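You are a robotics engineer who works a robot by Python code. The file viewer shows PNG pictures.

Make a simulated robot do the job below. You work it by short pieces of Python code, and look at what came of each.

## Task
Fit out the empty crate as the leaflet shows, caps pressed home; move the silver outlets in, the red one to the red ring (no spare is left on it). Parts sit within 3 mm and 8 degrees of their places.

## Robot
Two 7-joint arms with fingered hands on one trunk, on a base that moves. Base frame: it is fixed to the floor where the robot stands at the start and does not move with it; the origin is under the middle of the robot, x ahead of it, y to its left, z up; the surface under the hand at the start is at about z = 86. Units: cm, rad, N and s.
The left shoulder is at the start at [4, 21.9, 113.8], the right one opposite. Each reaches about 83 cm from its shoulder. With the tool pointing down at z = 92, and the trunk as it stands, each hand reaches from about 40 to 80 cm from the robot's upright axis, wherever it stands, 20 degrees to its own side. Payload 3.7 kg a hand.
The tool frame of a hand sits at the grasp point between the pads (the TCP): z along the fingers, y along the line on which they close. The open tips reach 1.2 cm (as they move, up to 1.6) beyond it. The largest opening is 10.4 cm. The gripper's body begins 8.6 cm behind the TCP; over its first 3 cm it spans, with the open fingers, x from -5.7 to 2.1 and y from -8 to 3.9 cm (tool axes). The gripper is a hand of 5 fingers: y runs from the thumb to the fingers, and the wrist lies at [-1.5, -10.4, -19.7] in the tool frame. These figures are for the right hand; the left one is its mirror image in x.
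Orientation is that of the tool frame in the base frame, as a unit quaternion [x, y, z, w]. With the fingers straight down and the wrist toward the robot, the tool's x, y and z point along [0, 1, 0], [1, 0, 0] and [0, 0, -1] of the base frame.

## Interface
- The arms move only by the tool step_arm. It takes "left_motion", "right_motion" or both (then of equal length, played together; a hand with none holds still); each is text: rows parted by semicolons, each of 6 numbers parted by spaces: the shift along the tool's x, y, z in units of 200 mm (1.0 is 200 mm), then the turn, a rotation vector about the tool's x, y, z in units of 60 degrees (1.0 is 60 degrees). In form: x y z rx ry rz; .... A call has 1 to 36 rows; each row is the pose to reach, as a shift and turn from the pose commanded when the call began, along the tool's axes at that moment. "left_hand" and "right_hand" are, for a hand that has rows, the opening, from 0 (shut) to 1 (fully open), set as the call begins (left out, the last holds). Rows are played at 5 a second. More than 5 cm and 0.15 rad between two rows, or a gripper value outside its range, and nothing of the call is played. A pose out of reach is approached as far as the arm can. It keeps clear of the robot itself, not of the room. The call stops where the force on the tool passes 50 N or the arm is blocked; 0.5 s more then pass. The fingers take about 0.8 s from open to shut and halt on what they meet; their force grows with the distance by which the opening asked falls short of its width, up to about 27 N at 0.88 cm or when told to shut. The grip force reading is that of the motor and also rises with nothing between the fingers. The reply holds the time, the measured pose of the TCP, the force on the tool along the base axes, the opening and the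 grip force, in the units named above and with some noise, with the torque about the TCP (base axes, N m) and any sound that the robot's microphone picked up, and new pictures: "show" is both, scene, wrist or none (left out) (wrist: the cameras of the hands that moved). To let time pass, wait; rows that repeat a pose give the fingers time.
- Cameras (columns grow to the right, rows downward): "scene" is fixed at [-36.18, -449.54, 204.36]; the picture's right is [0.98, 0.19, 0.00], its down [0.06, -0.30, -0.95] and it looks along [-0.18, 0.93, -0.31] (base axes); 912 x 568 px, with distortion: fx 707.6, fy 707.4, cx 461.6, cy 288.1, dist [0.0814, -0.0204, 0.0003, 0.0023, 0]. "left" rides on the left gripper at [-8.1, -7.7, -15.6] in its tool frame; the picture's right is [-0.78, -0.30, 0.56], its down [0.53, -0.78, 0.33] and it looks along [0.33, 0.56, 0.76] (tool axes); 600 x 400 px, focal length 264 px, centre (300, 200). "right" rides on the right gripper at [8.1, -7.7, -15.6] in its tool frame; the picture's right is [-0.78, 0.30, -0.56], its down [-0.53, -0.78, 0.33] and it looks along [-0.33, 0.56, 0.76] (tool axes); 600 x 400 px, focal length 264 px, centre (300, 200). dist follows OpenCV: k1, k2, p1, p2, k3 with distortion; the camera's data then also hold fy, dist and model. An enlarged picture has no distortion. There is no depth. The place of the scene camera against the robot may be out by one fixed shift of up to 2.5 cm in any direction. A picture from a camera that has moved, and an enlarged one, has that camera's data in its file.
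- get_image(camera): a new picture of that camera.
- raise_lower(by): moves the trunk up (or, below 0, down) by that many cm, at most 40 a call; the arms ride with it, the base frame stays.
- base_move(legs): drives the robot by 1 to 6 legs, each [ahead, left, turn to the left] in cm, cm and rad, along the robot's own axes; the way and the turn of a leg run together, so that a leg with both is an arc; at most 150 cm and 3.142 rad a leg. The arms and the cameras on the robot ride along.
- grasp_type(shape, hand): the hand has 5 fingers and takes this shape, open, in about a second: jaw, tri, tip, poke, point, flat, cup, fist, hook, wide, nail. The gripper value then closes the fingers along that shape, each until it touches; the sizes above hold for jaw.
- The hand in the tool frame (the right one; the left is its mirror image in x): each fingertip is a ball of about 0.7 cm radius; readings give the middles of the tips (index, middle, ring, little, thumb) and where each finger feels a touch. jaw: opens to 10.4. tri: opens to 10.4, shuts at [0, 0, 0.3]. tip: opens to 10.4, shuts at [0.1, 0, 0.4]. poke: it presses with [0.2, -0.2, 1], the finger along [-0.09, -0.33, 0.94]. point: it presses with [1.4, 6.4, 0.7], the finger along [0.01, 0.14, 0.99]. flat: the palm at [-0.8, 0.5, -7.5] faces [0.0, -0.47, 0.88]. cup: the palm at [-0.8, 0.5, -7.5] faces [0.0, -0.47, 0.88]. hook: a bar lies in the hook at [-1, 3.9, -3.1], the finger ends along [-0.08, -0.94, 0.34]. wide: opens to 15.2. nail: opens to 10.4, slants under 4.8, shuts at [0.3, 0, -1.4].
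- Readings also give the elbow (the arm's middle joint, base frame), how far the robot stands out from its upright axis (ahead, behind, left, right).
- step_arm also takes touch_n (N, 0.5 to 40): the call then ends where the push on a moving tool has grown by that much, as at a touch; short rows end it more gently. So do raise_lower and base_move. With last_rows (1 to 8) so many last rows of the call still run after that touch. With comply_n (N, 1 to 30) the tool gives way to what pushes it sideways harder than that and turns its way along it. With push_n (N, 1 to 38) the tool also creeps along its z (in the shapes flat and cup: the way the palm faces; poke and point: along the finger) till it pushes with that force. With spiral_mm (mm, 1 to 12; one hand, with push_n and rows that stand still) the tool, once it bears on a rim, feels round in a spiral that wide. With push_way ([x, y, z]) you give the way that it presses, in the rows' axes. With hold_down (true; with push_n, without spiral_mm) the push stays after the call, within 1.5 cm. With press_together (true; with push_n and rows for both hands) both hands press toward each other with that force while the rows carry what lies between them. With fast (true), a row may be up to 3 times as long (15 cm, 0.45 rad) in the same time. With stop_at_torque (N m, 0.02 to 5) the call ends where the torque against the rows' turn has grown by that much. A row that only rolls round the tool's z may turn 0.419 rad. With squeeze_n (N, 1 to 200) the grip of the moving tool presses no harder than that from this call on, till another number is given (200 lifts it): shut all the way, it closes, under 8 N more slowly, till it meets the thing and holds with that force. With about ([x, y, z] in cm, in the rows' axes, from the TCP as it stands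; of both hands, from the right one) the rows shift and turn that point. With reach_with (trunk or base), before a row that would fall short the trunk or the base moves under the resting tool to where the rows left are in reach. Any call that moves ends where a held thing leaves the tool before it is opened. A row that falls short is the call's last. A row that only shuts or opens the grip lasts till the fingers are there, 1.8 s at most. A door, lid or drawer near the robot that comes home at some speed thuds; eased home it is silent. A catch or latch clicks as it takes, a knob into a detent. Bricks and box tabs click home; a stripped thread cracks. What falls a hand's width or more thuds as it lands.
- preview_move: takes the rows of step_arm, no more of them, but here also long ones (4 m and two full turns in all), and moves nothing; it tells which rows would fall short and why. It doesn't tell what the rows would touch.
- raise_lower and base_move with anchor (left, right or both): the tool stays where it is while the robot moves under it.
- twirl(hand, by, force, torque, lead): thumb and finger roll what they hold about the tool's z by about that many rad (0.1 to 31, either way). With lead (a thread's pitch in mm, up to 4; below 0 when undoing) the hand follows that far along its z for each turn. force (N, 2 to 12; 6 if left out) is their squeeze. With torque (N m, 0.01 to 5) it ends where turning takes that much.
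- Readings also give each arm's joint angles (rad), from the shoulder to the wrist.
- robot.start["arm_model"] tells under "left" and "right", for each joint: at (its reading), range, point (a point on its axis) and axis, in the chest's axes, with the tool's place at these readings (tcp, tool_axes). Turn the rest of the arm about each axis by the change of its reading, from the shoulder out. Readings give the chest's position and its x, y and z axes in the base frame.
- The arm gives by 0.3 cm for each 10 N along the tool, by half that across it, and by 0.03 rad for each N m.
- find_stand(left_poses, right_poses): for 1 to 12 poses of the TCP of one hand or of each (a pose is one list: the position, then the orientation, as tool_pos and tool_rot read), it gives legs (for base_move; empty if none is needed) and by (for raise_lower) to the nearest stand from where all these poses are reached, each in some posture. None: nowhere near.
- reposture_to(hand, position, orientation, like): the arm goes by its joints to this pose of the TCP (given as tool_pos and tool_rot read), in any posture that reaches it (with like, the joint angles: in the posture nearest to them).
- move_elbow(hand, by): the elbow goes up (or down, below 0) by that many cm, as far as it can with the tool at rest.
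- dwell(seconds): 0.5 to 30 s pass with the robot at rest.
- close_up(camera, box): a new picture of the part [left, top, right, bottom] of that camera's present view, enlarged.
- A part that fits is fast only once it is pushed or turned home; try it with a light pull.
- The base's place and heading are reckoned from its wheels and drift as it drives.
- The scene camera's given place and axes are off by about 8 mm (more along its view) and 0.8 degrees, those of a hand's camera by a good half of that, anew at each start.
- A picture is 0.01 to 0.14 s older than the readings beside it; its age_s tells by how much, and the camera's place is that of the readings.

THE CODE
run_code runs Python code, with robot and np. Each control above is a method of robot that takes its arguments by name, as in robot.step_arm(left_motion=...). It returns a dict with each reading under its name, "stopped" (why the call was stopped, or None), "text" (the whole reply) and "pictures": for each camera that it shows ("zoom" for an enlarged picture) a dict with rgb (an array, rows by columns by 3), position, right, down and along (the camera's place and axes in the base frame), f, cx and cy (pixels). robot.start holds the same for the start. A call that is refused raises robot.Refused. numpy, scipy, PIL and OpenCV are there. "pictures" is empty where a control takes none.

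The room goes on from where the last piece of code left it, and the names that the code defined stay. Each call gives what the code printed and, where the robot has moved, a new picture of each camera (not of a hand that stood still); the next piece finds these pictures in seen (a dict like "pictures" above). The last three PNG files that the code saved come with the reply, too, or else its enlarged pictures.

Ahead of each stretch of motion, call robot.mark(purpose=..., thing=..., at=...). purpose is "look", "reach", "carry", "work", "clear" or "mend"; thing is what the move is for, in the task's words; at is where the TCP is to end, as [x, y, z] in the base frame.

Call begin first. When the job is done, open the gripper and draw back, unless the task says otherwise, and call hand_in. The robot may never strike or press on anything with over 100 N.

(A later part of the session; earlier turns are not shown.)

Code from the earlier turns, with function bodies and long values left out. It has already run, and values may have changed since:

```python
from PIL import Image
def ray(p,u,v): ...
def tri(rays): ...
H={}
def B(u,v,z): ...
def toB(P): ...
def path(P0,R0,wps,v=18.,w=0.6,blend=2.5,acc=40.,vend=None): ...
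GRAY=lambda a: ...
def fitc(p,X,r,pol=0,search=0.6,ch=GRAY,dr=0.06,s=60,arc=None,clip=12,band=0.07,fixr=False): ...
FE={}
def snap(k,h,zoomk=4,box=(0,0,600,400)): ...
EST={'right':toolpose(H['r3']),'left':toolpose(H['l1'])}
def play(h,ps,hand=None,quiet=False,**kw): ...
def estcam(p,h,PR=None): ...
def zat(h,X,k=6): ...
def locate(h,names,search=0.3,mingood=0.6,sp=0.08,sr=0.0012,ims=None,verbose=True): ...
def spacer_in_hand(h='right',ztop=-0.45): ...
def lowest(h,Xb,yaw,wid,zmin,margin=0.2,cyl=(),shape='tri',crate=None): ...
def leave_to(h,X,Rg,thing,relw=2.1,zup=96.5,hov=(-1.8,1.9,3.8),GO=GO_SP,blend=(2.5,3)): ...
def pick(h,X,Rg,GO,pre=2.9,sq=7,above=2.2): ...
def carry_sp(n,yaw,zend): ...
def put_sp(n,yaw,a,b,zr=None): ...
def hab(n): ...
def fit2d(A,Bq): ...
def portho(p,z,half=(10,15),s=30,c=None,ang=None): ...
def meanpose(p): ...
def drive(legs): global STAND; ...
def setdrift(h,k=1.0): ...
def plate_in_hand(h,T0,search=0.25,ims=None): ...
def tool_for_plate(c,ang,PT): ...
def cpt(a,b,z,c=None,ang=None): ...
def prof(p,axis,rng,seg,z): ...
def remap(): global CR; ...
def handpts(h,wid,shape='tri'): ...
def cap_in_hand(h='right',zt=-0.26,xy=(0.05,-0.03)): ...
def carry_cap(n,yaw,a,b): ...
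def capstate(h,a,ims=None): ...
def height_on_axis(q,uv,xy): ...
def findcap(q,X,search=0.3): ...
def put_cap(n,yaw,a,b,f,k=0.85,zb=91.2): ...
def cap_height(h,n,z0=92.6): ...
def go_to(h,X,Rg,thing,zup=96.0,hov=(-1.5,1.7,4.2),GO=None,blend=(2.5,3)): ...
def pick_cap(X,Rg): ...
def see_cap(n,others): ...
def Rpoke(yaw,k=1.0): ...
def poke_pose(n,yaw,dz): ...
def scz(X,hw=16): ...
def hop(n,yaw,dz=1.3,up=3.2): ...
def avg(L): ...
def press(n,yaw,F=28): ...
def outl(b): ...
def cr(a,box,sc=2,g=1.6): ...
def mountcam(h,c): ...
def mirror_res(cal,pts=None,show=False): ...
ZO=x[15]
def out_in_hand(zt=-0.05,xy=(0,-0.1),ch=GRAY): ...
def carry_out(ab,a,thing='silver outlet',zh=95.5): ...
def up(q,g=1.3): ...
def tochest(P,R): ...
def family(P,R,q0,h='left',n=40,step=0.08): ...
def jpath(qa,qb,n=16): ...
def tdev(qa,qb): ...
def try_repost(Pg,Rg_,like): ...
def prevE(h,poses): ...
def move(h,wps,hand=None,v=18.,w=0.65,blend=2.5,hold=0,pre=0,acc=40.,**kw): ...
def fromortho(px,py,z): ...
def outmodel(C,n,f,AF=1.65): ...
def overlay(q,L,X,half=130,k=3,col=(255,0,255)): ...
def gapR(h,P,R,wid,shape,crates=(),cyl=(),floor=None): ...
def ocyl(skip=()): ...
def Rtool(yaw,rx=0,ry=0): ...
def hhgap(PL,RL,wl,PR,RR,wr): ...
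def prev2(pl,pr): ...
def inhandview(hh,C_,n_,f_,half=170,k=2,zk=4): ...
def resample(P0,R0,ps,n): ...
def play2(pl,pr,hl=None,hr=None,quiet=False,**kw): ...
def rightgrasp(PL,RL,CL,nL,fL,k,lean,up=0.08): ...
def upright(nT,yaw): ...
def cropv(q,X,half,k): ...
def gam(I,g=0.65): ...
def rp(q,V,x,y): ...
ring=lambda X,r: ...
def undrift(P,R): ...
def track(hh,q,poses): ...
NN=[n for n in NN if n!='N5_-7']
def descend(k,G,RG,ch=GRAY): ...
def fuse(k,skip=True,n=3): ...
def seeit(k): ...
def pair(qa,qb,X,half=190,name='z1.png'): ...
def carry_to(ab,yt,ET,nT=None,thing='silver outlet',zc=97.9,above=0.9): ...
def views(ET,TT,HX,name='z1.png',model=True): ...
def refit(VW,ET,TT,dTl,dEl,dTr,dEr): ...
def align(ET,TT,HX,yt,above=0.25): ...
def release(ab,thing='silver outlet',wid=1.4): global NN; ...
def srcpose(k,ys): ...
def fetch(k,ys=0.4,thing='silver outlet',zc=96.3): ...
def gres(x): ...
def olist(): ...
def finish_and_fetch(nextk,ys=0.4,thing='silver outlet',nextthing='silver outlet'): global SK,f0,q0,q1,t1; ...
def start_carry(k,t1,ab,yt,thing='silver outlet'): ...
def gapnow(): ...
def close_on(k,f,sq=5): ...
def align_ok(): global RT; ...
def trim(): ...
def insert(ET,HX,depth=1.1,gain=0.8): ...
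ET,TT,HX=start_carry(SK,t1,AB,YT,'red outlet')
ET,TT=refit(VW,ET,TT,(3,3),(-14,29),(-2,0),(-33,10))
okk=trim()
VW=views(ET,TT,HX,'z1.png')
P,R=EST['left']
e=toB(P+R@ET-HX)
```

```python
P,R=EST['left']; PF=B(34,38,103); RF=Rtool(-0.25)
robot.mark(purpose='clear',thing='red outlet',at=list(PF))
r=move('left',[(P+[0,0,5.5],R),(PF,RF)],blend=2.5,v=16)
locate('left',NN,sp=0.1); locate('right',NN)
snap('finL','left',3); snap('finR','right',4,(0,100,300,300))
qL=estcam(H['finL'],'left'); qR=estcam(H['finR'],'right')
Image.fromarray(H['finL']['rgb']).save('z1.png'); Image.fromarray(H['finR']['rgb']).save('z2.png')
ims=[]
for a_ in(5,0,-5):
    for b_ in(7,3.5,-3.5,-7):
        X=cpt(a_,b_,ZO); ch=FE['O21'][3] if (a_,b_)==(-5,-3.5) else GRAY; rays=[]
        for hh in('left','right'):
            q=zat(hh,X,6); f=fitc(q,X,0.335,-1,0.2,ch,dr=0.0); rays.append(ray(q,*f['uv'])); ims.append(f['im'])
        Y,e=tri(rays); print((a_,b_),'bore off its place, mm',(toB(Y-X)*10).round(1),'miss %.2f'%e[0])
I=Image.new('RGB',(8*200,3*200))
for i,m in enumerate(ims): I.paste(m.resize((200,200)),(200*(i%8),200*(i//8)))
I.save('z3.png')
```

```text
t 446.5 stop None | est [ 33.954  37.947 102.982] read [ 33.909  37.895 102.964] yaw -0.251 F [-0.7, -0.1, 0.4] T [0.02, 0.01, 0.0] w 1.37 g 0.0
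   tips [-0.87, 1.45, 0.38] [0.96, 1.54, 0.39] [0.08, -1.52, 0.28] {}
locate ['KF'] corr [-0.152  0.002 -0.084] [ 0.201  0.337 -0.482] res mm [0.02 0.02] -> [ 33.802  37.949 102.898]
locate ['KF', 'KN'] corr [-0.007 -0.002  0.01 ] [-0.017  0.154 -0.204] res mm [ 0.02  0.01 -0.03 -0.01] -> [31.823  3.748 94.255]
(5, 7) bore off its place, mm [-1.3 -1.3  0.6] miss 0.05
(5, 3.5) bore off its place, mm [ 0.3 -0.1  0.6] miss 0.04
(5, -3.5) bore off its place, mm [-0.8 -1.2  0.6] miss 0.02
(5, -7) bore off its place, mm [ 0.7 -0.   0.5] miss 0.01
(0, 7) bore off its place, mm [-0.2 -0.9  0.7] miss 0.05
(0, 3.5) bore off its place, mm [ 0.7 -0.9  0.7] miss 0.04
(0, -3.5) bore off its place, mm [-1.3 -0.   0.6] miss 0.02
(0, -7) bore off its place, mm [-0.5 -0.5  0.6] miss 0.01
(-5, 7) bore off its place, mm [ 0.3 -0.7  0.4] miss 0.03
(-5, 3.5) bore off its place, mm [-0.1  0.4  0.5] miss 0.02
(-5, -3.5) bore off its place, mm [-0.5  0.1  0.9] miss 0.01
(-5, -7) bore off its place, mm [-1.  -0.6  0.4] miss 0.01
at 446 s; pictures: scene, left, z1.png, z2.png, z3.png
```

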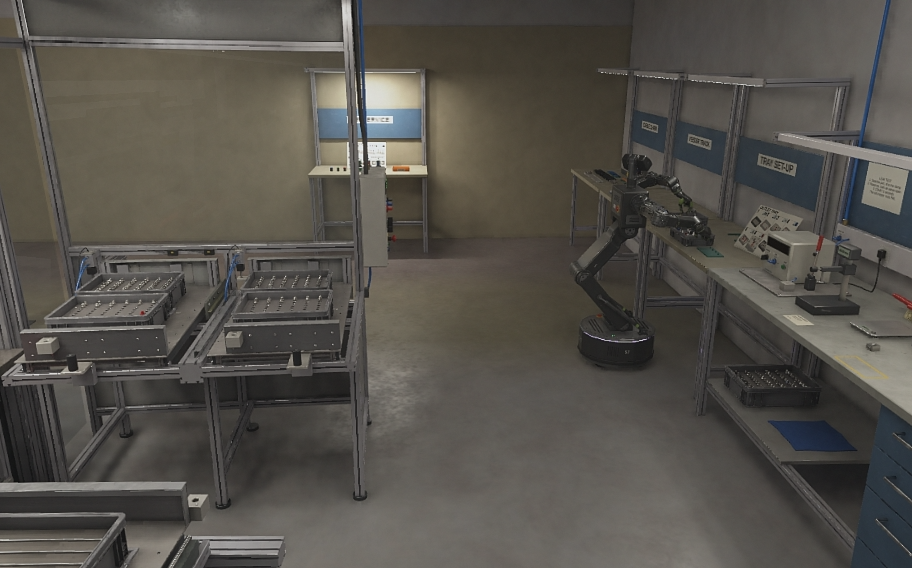

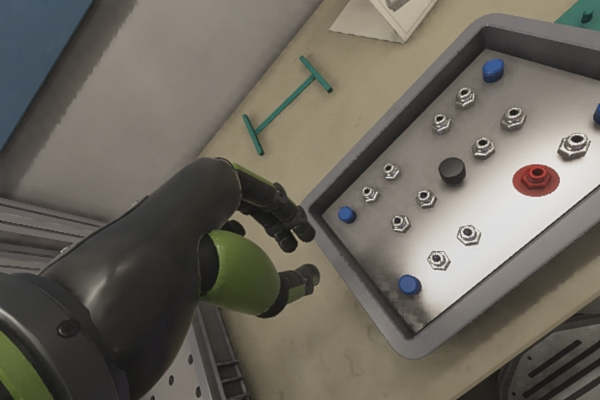

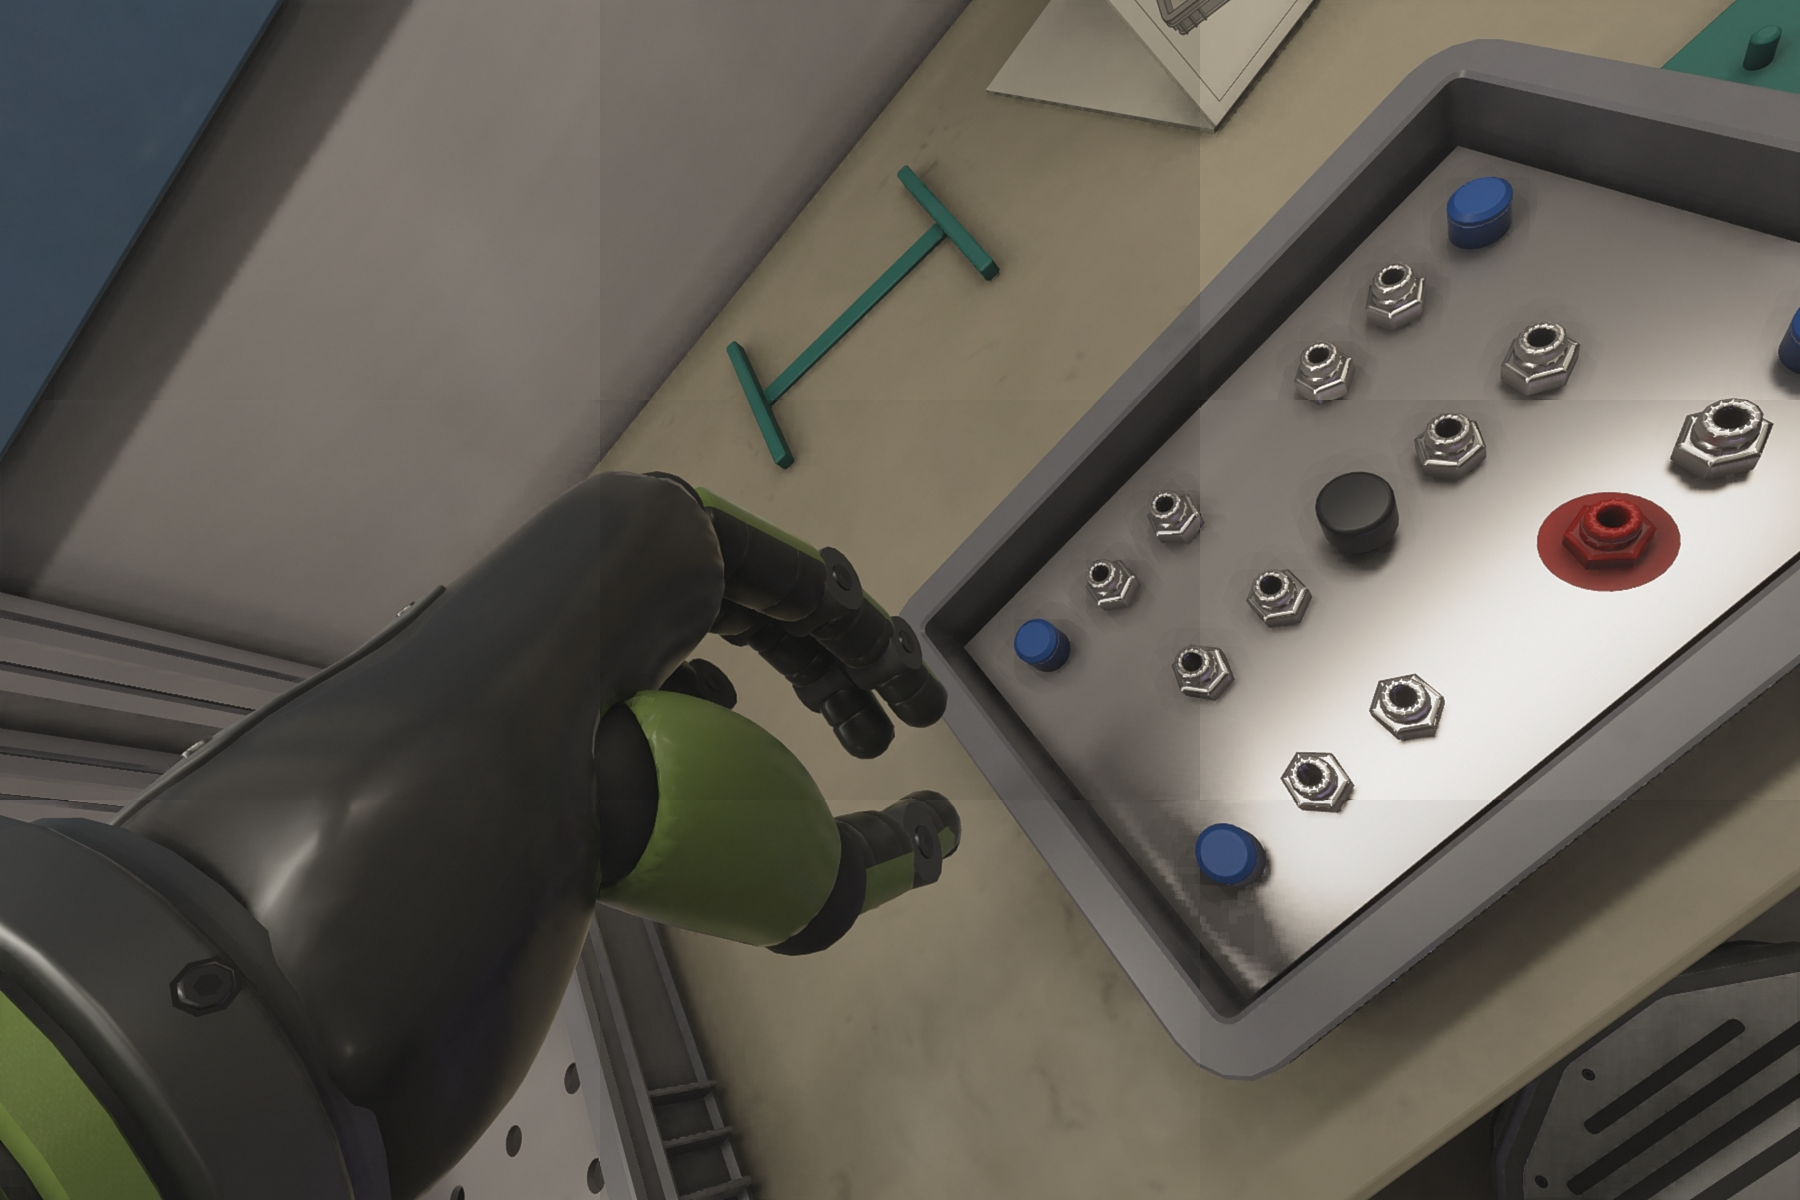

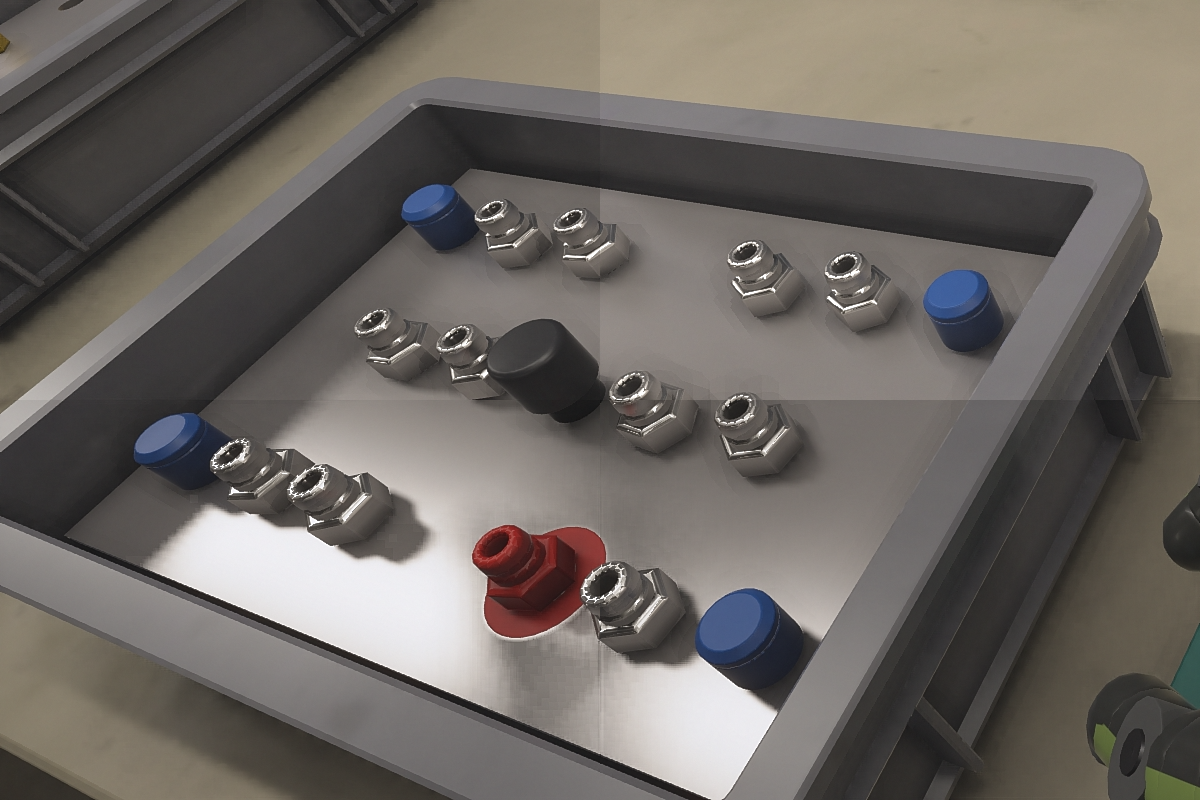

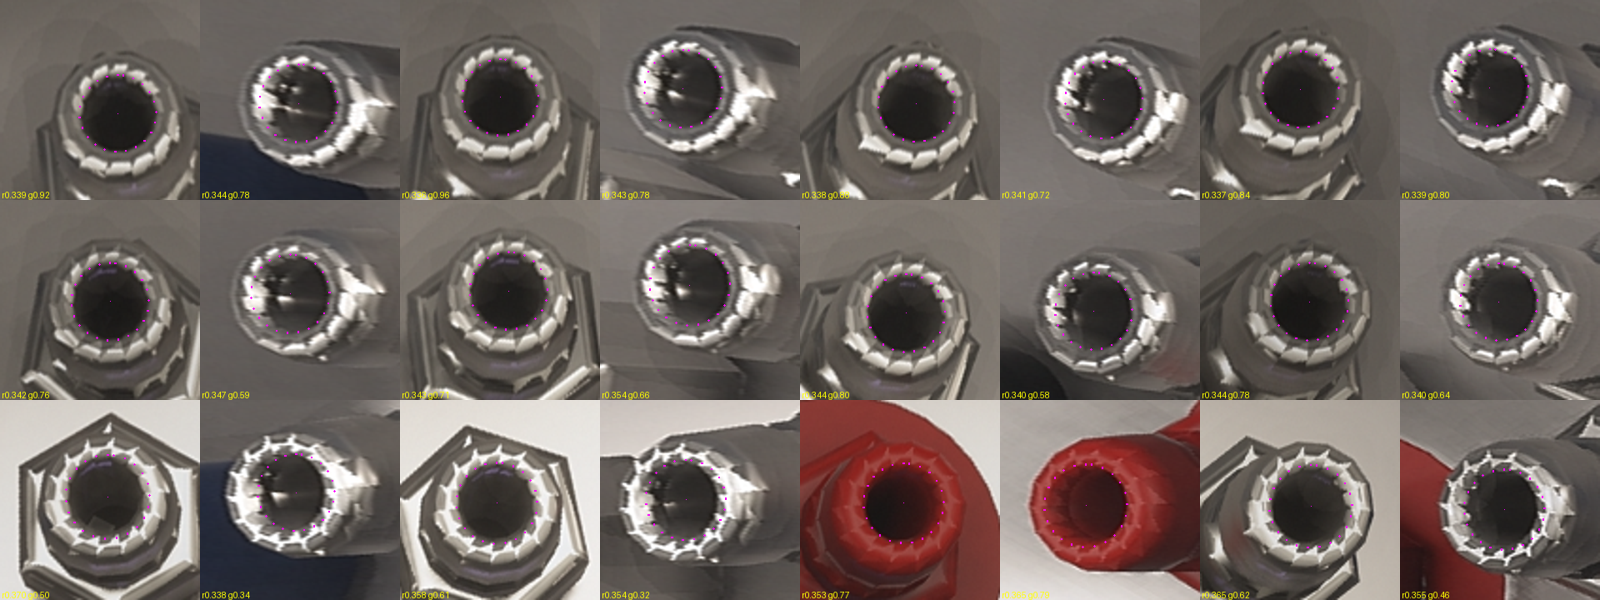

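```python
snap('leaf','right',4,(300,0,600,200)); Image.fromarray(H['leaf']['rgb']).save('z1.png')
PL_,RL_=B(33,46,109),Rtool(-0.25); PR_,RR_=B(31,-3,106),Rtool(0.05,0,0.45)
robot.mark(purpose='clear',thing='fitted crate',at=list(PL_))
pl=path(*EST['left'],[(PL_,RL_)],v=12,acc=25); pr=path(*EST['right'],[(PR_,RR_)],v=12,w=0.4,acc=25)
r=play2(pl,pr,hl=1.0,hr=1.0)
snap('fin2','right',4,(0,50,300,250)); Image.fromarray(H['fin2']['rgb']).save('z2.png')
```

```text
t 449.0 stop None | est [ 33.102  46.046 108.999] read [ 33.204  46.092 108.998] yaw -0.250 F [1.0, -0.4, -0.2] T [-0.05, -0.02, -0.04] w 9.56 g 0.1
   tips [-0.9, 5.95, 0.31] [0.92, 5.97, 0.41] [-0.02, -5.89, 0.05] {}
t 449.0 stop None | est [ 31.131  -2.91  105.956] read [ 31.261  -2.825 105.912] yaw 0.052 F [0.2, 0.4, 0.2] T [-0.04, 0.0, 0.01] w 9.32 g 0.1
   tips [-0.1, 5.75, 0.22] [-0.91, -0.42, -4.67] [-0.07, -6.0, 0.26] {}
at 454 s; pictures: scene, right, left, z1.png, z2.png
```

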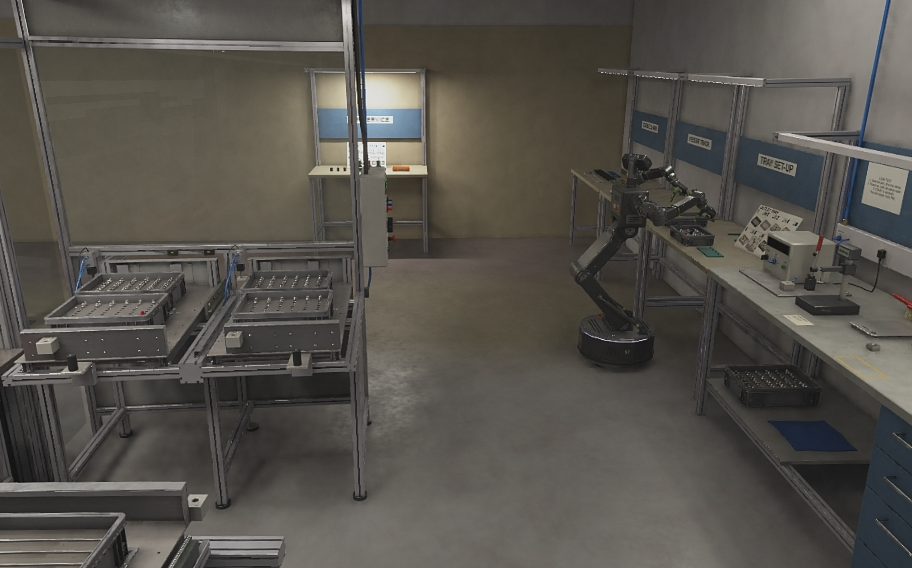

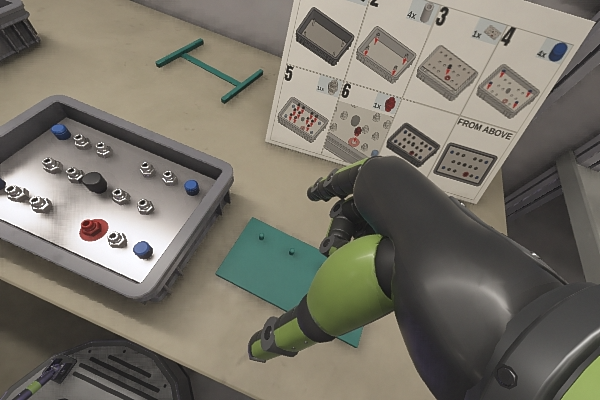

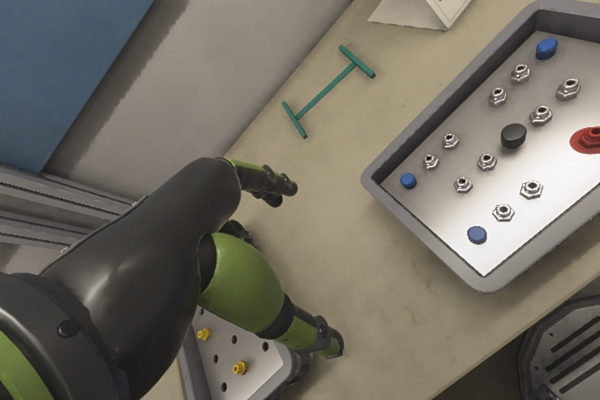

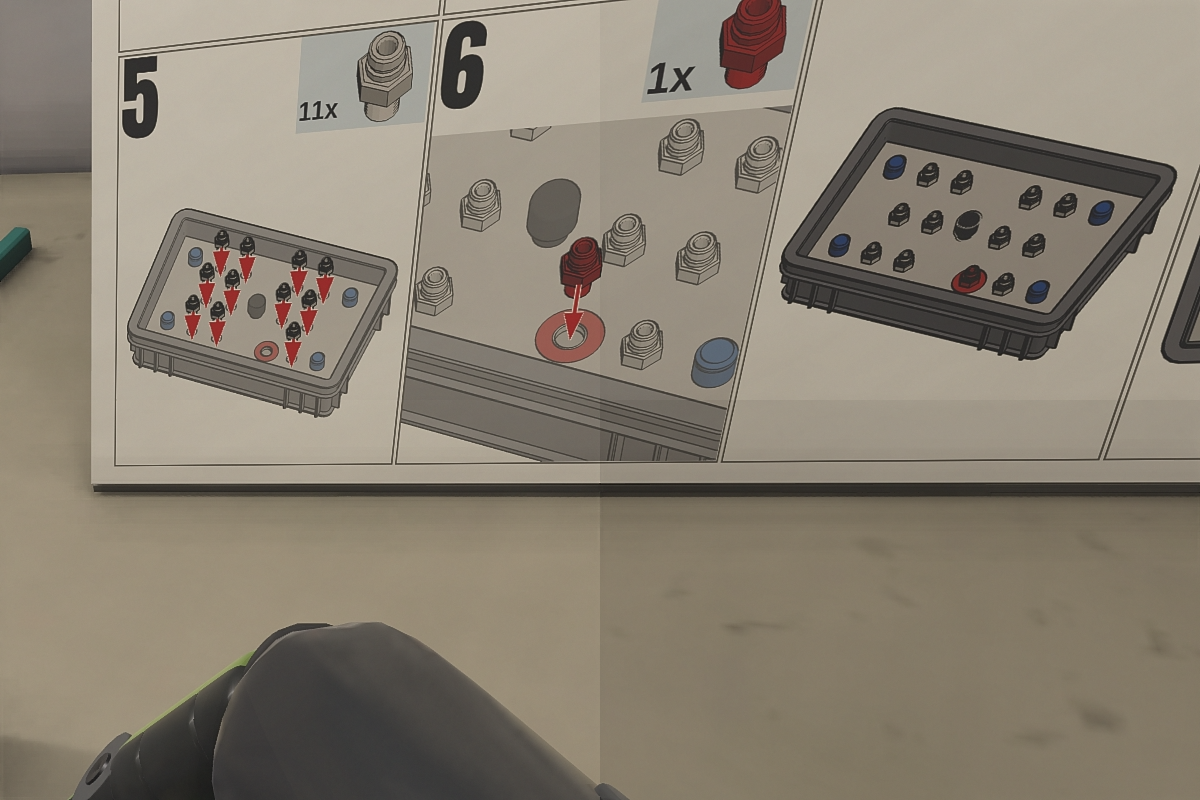

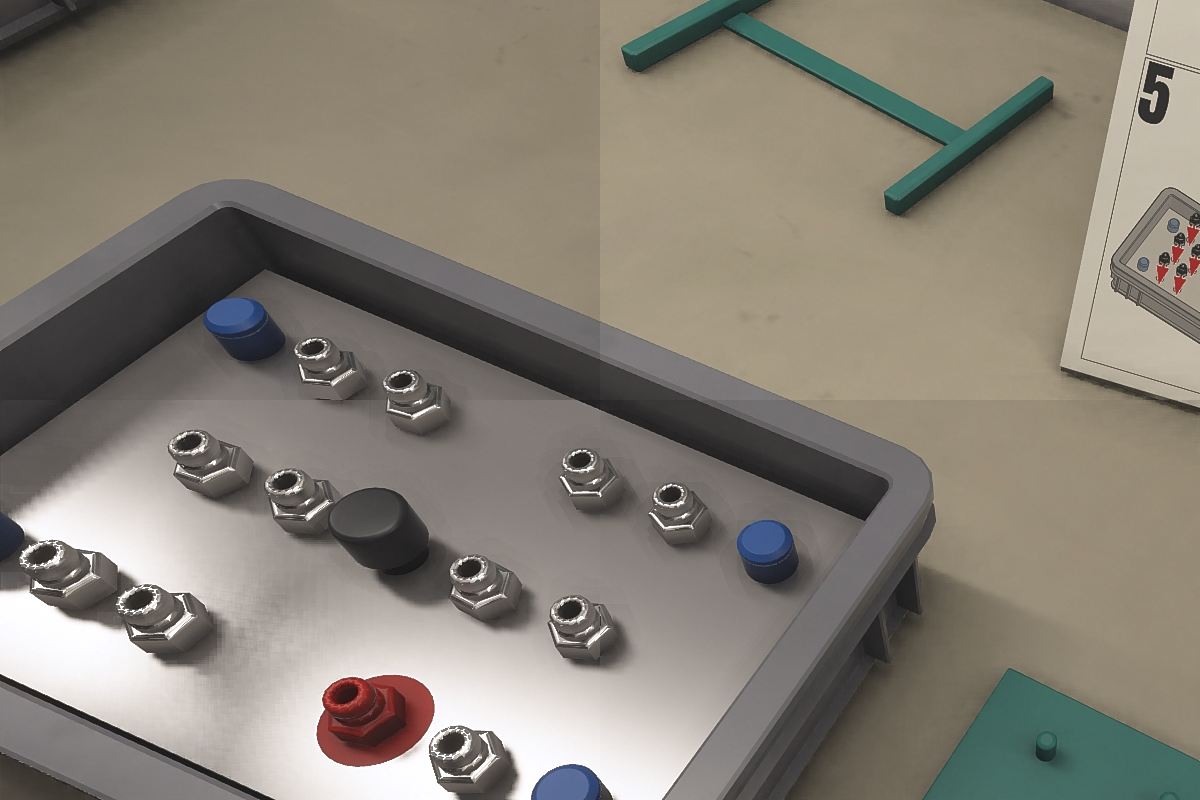

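Request:
hand_in()

```text
Handed in.
```

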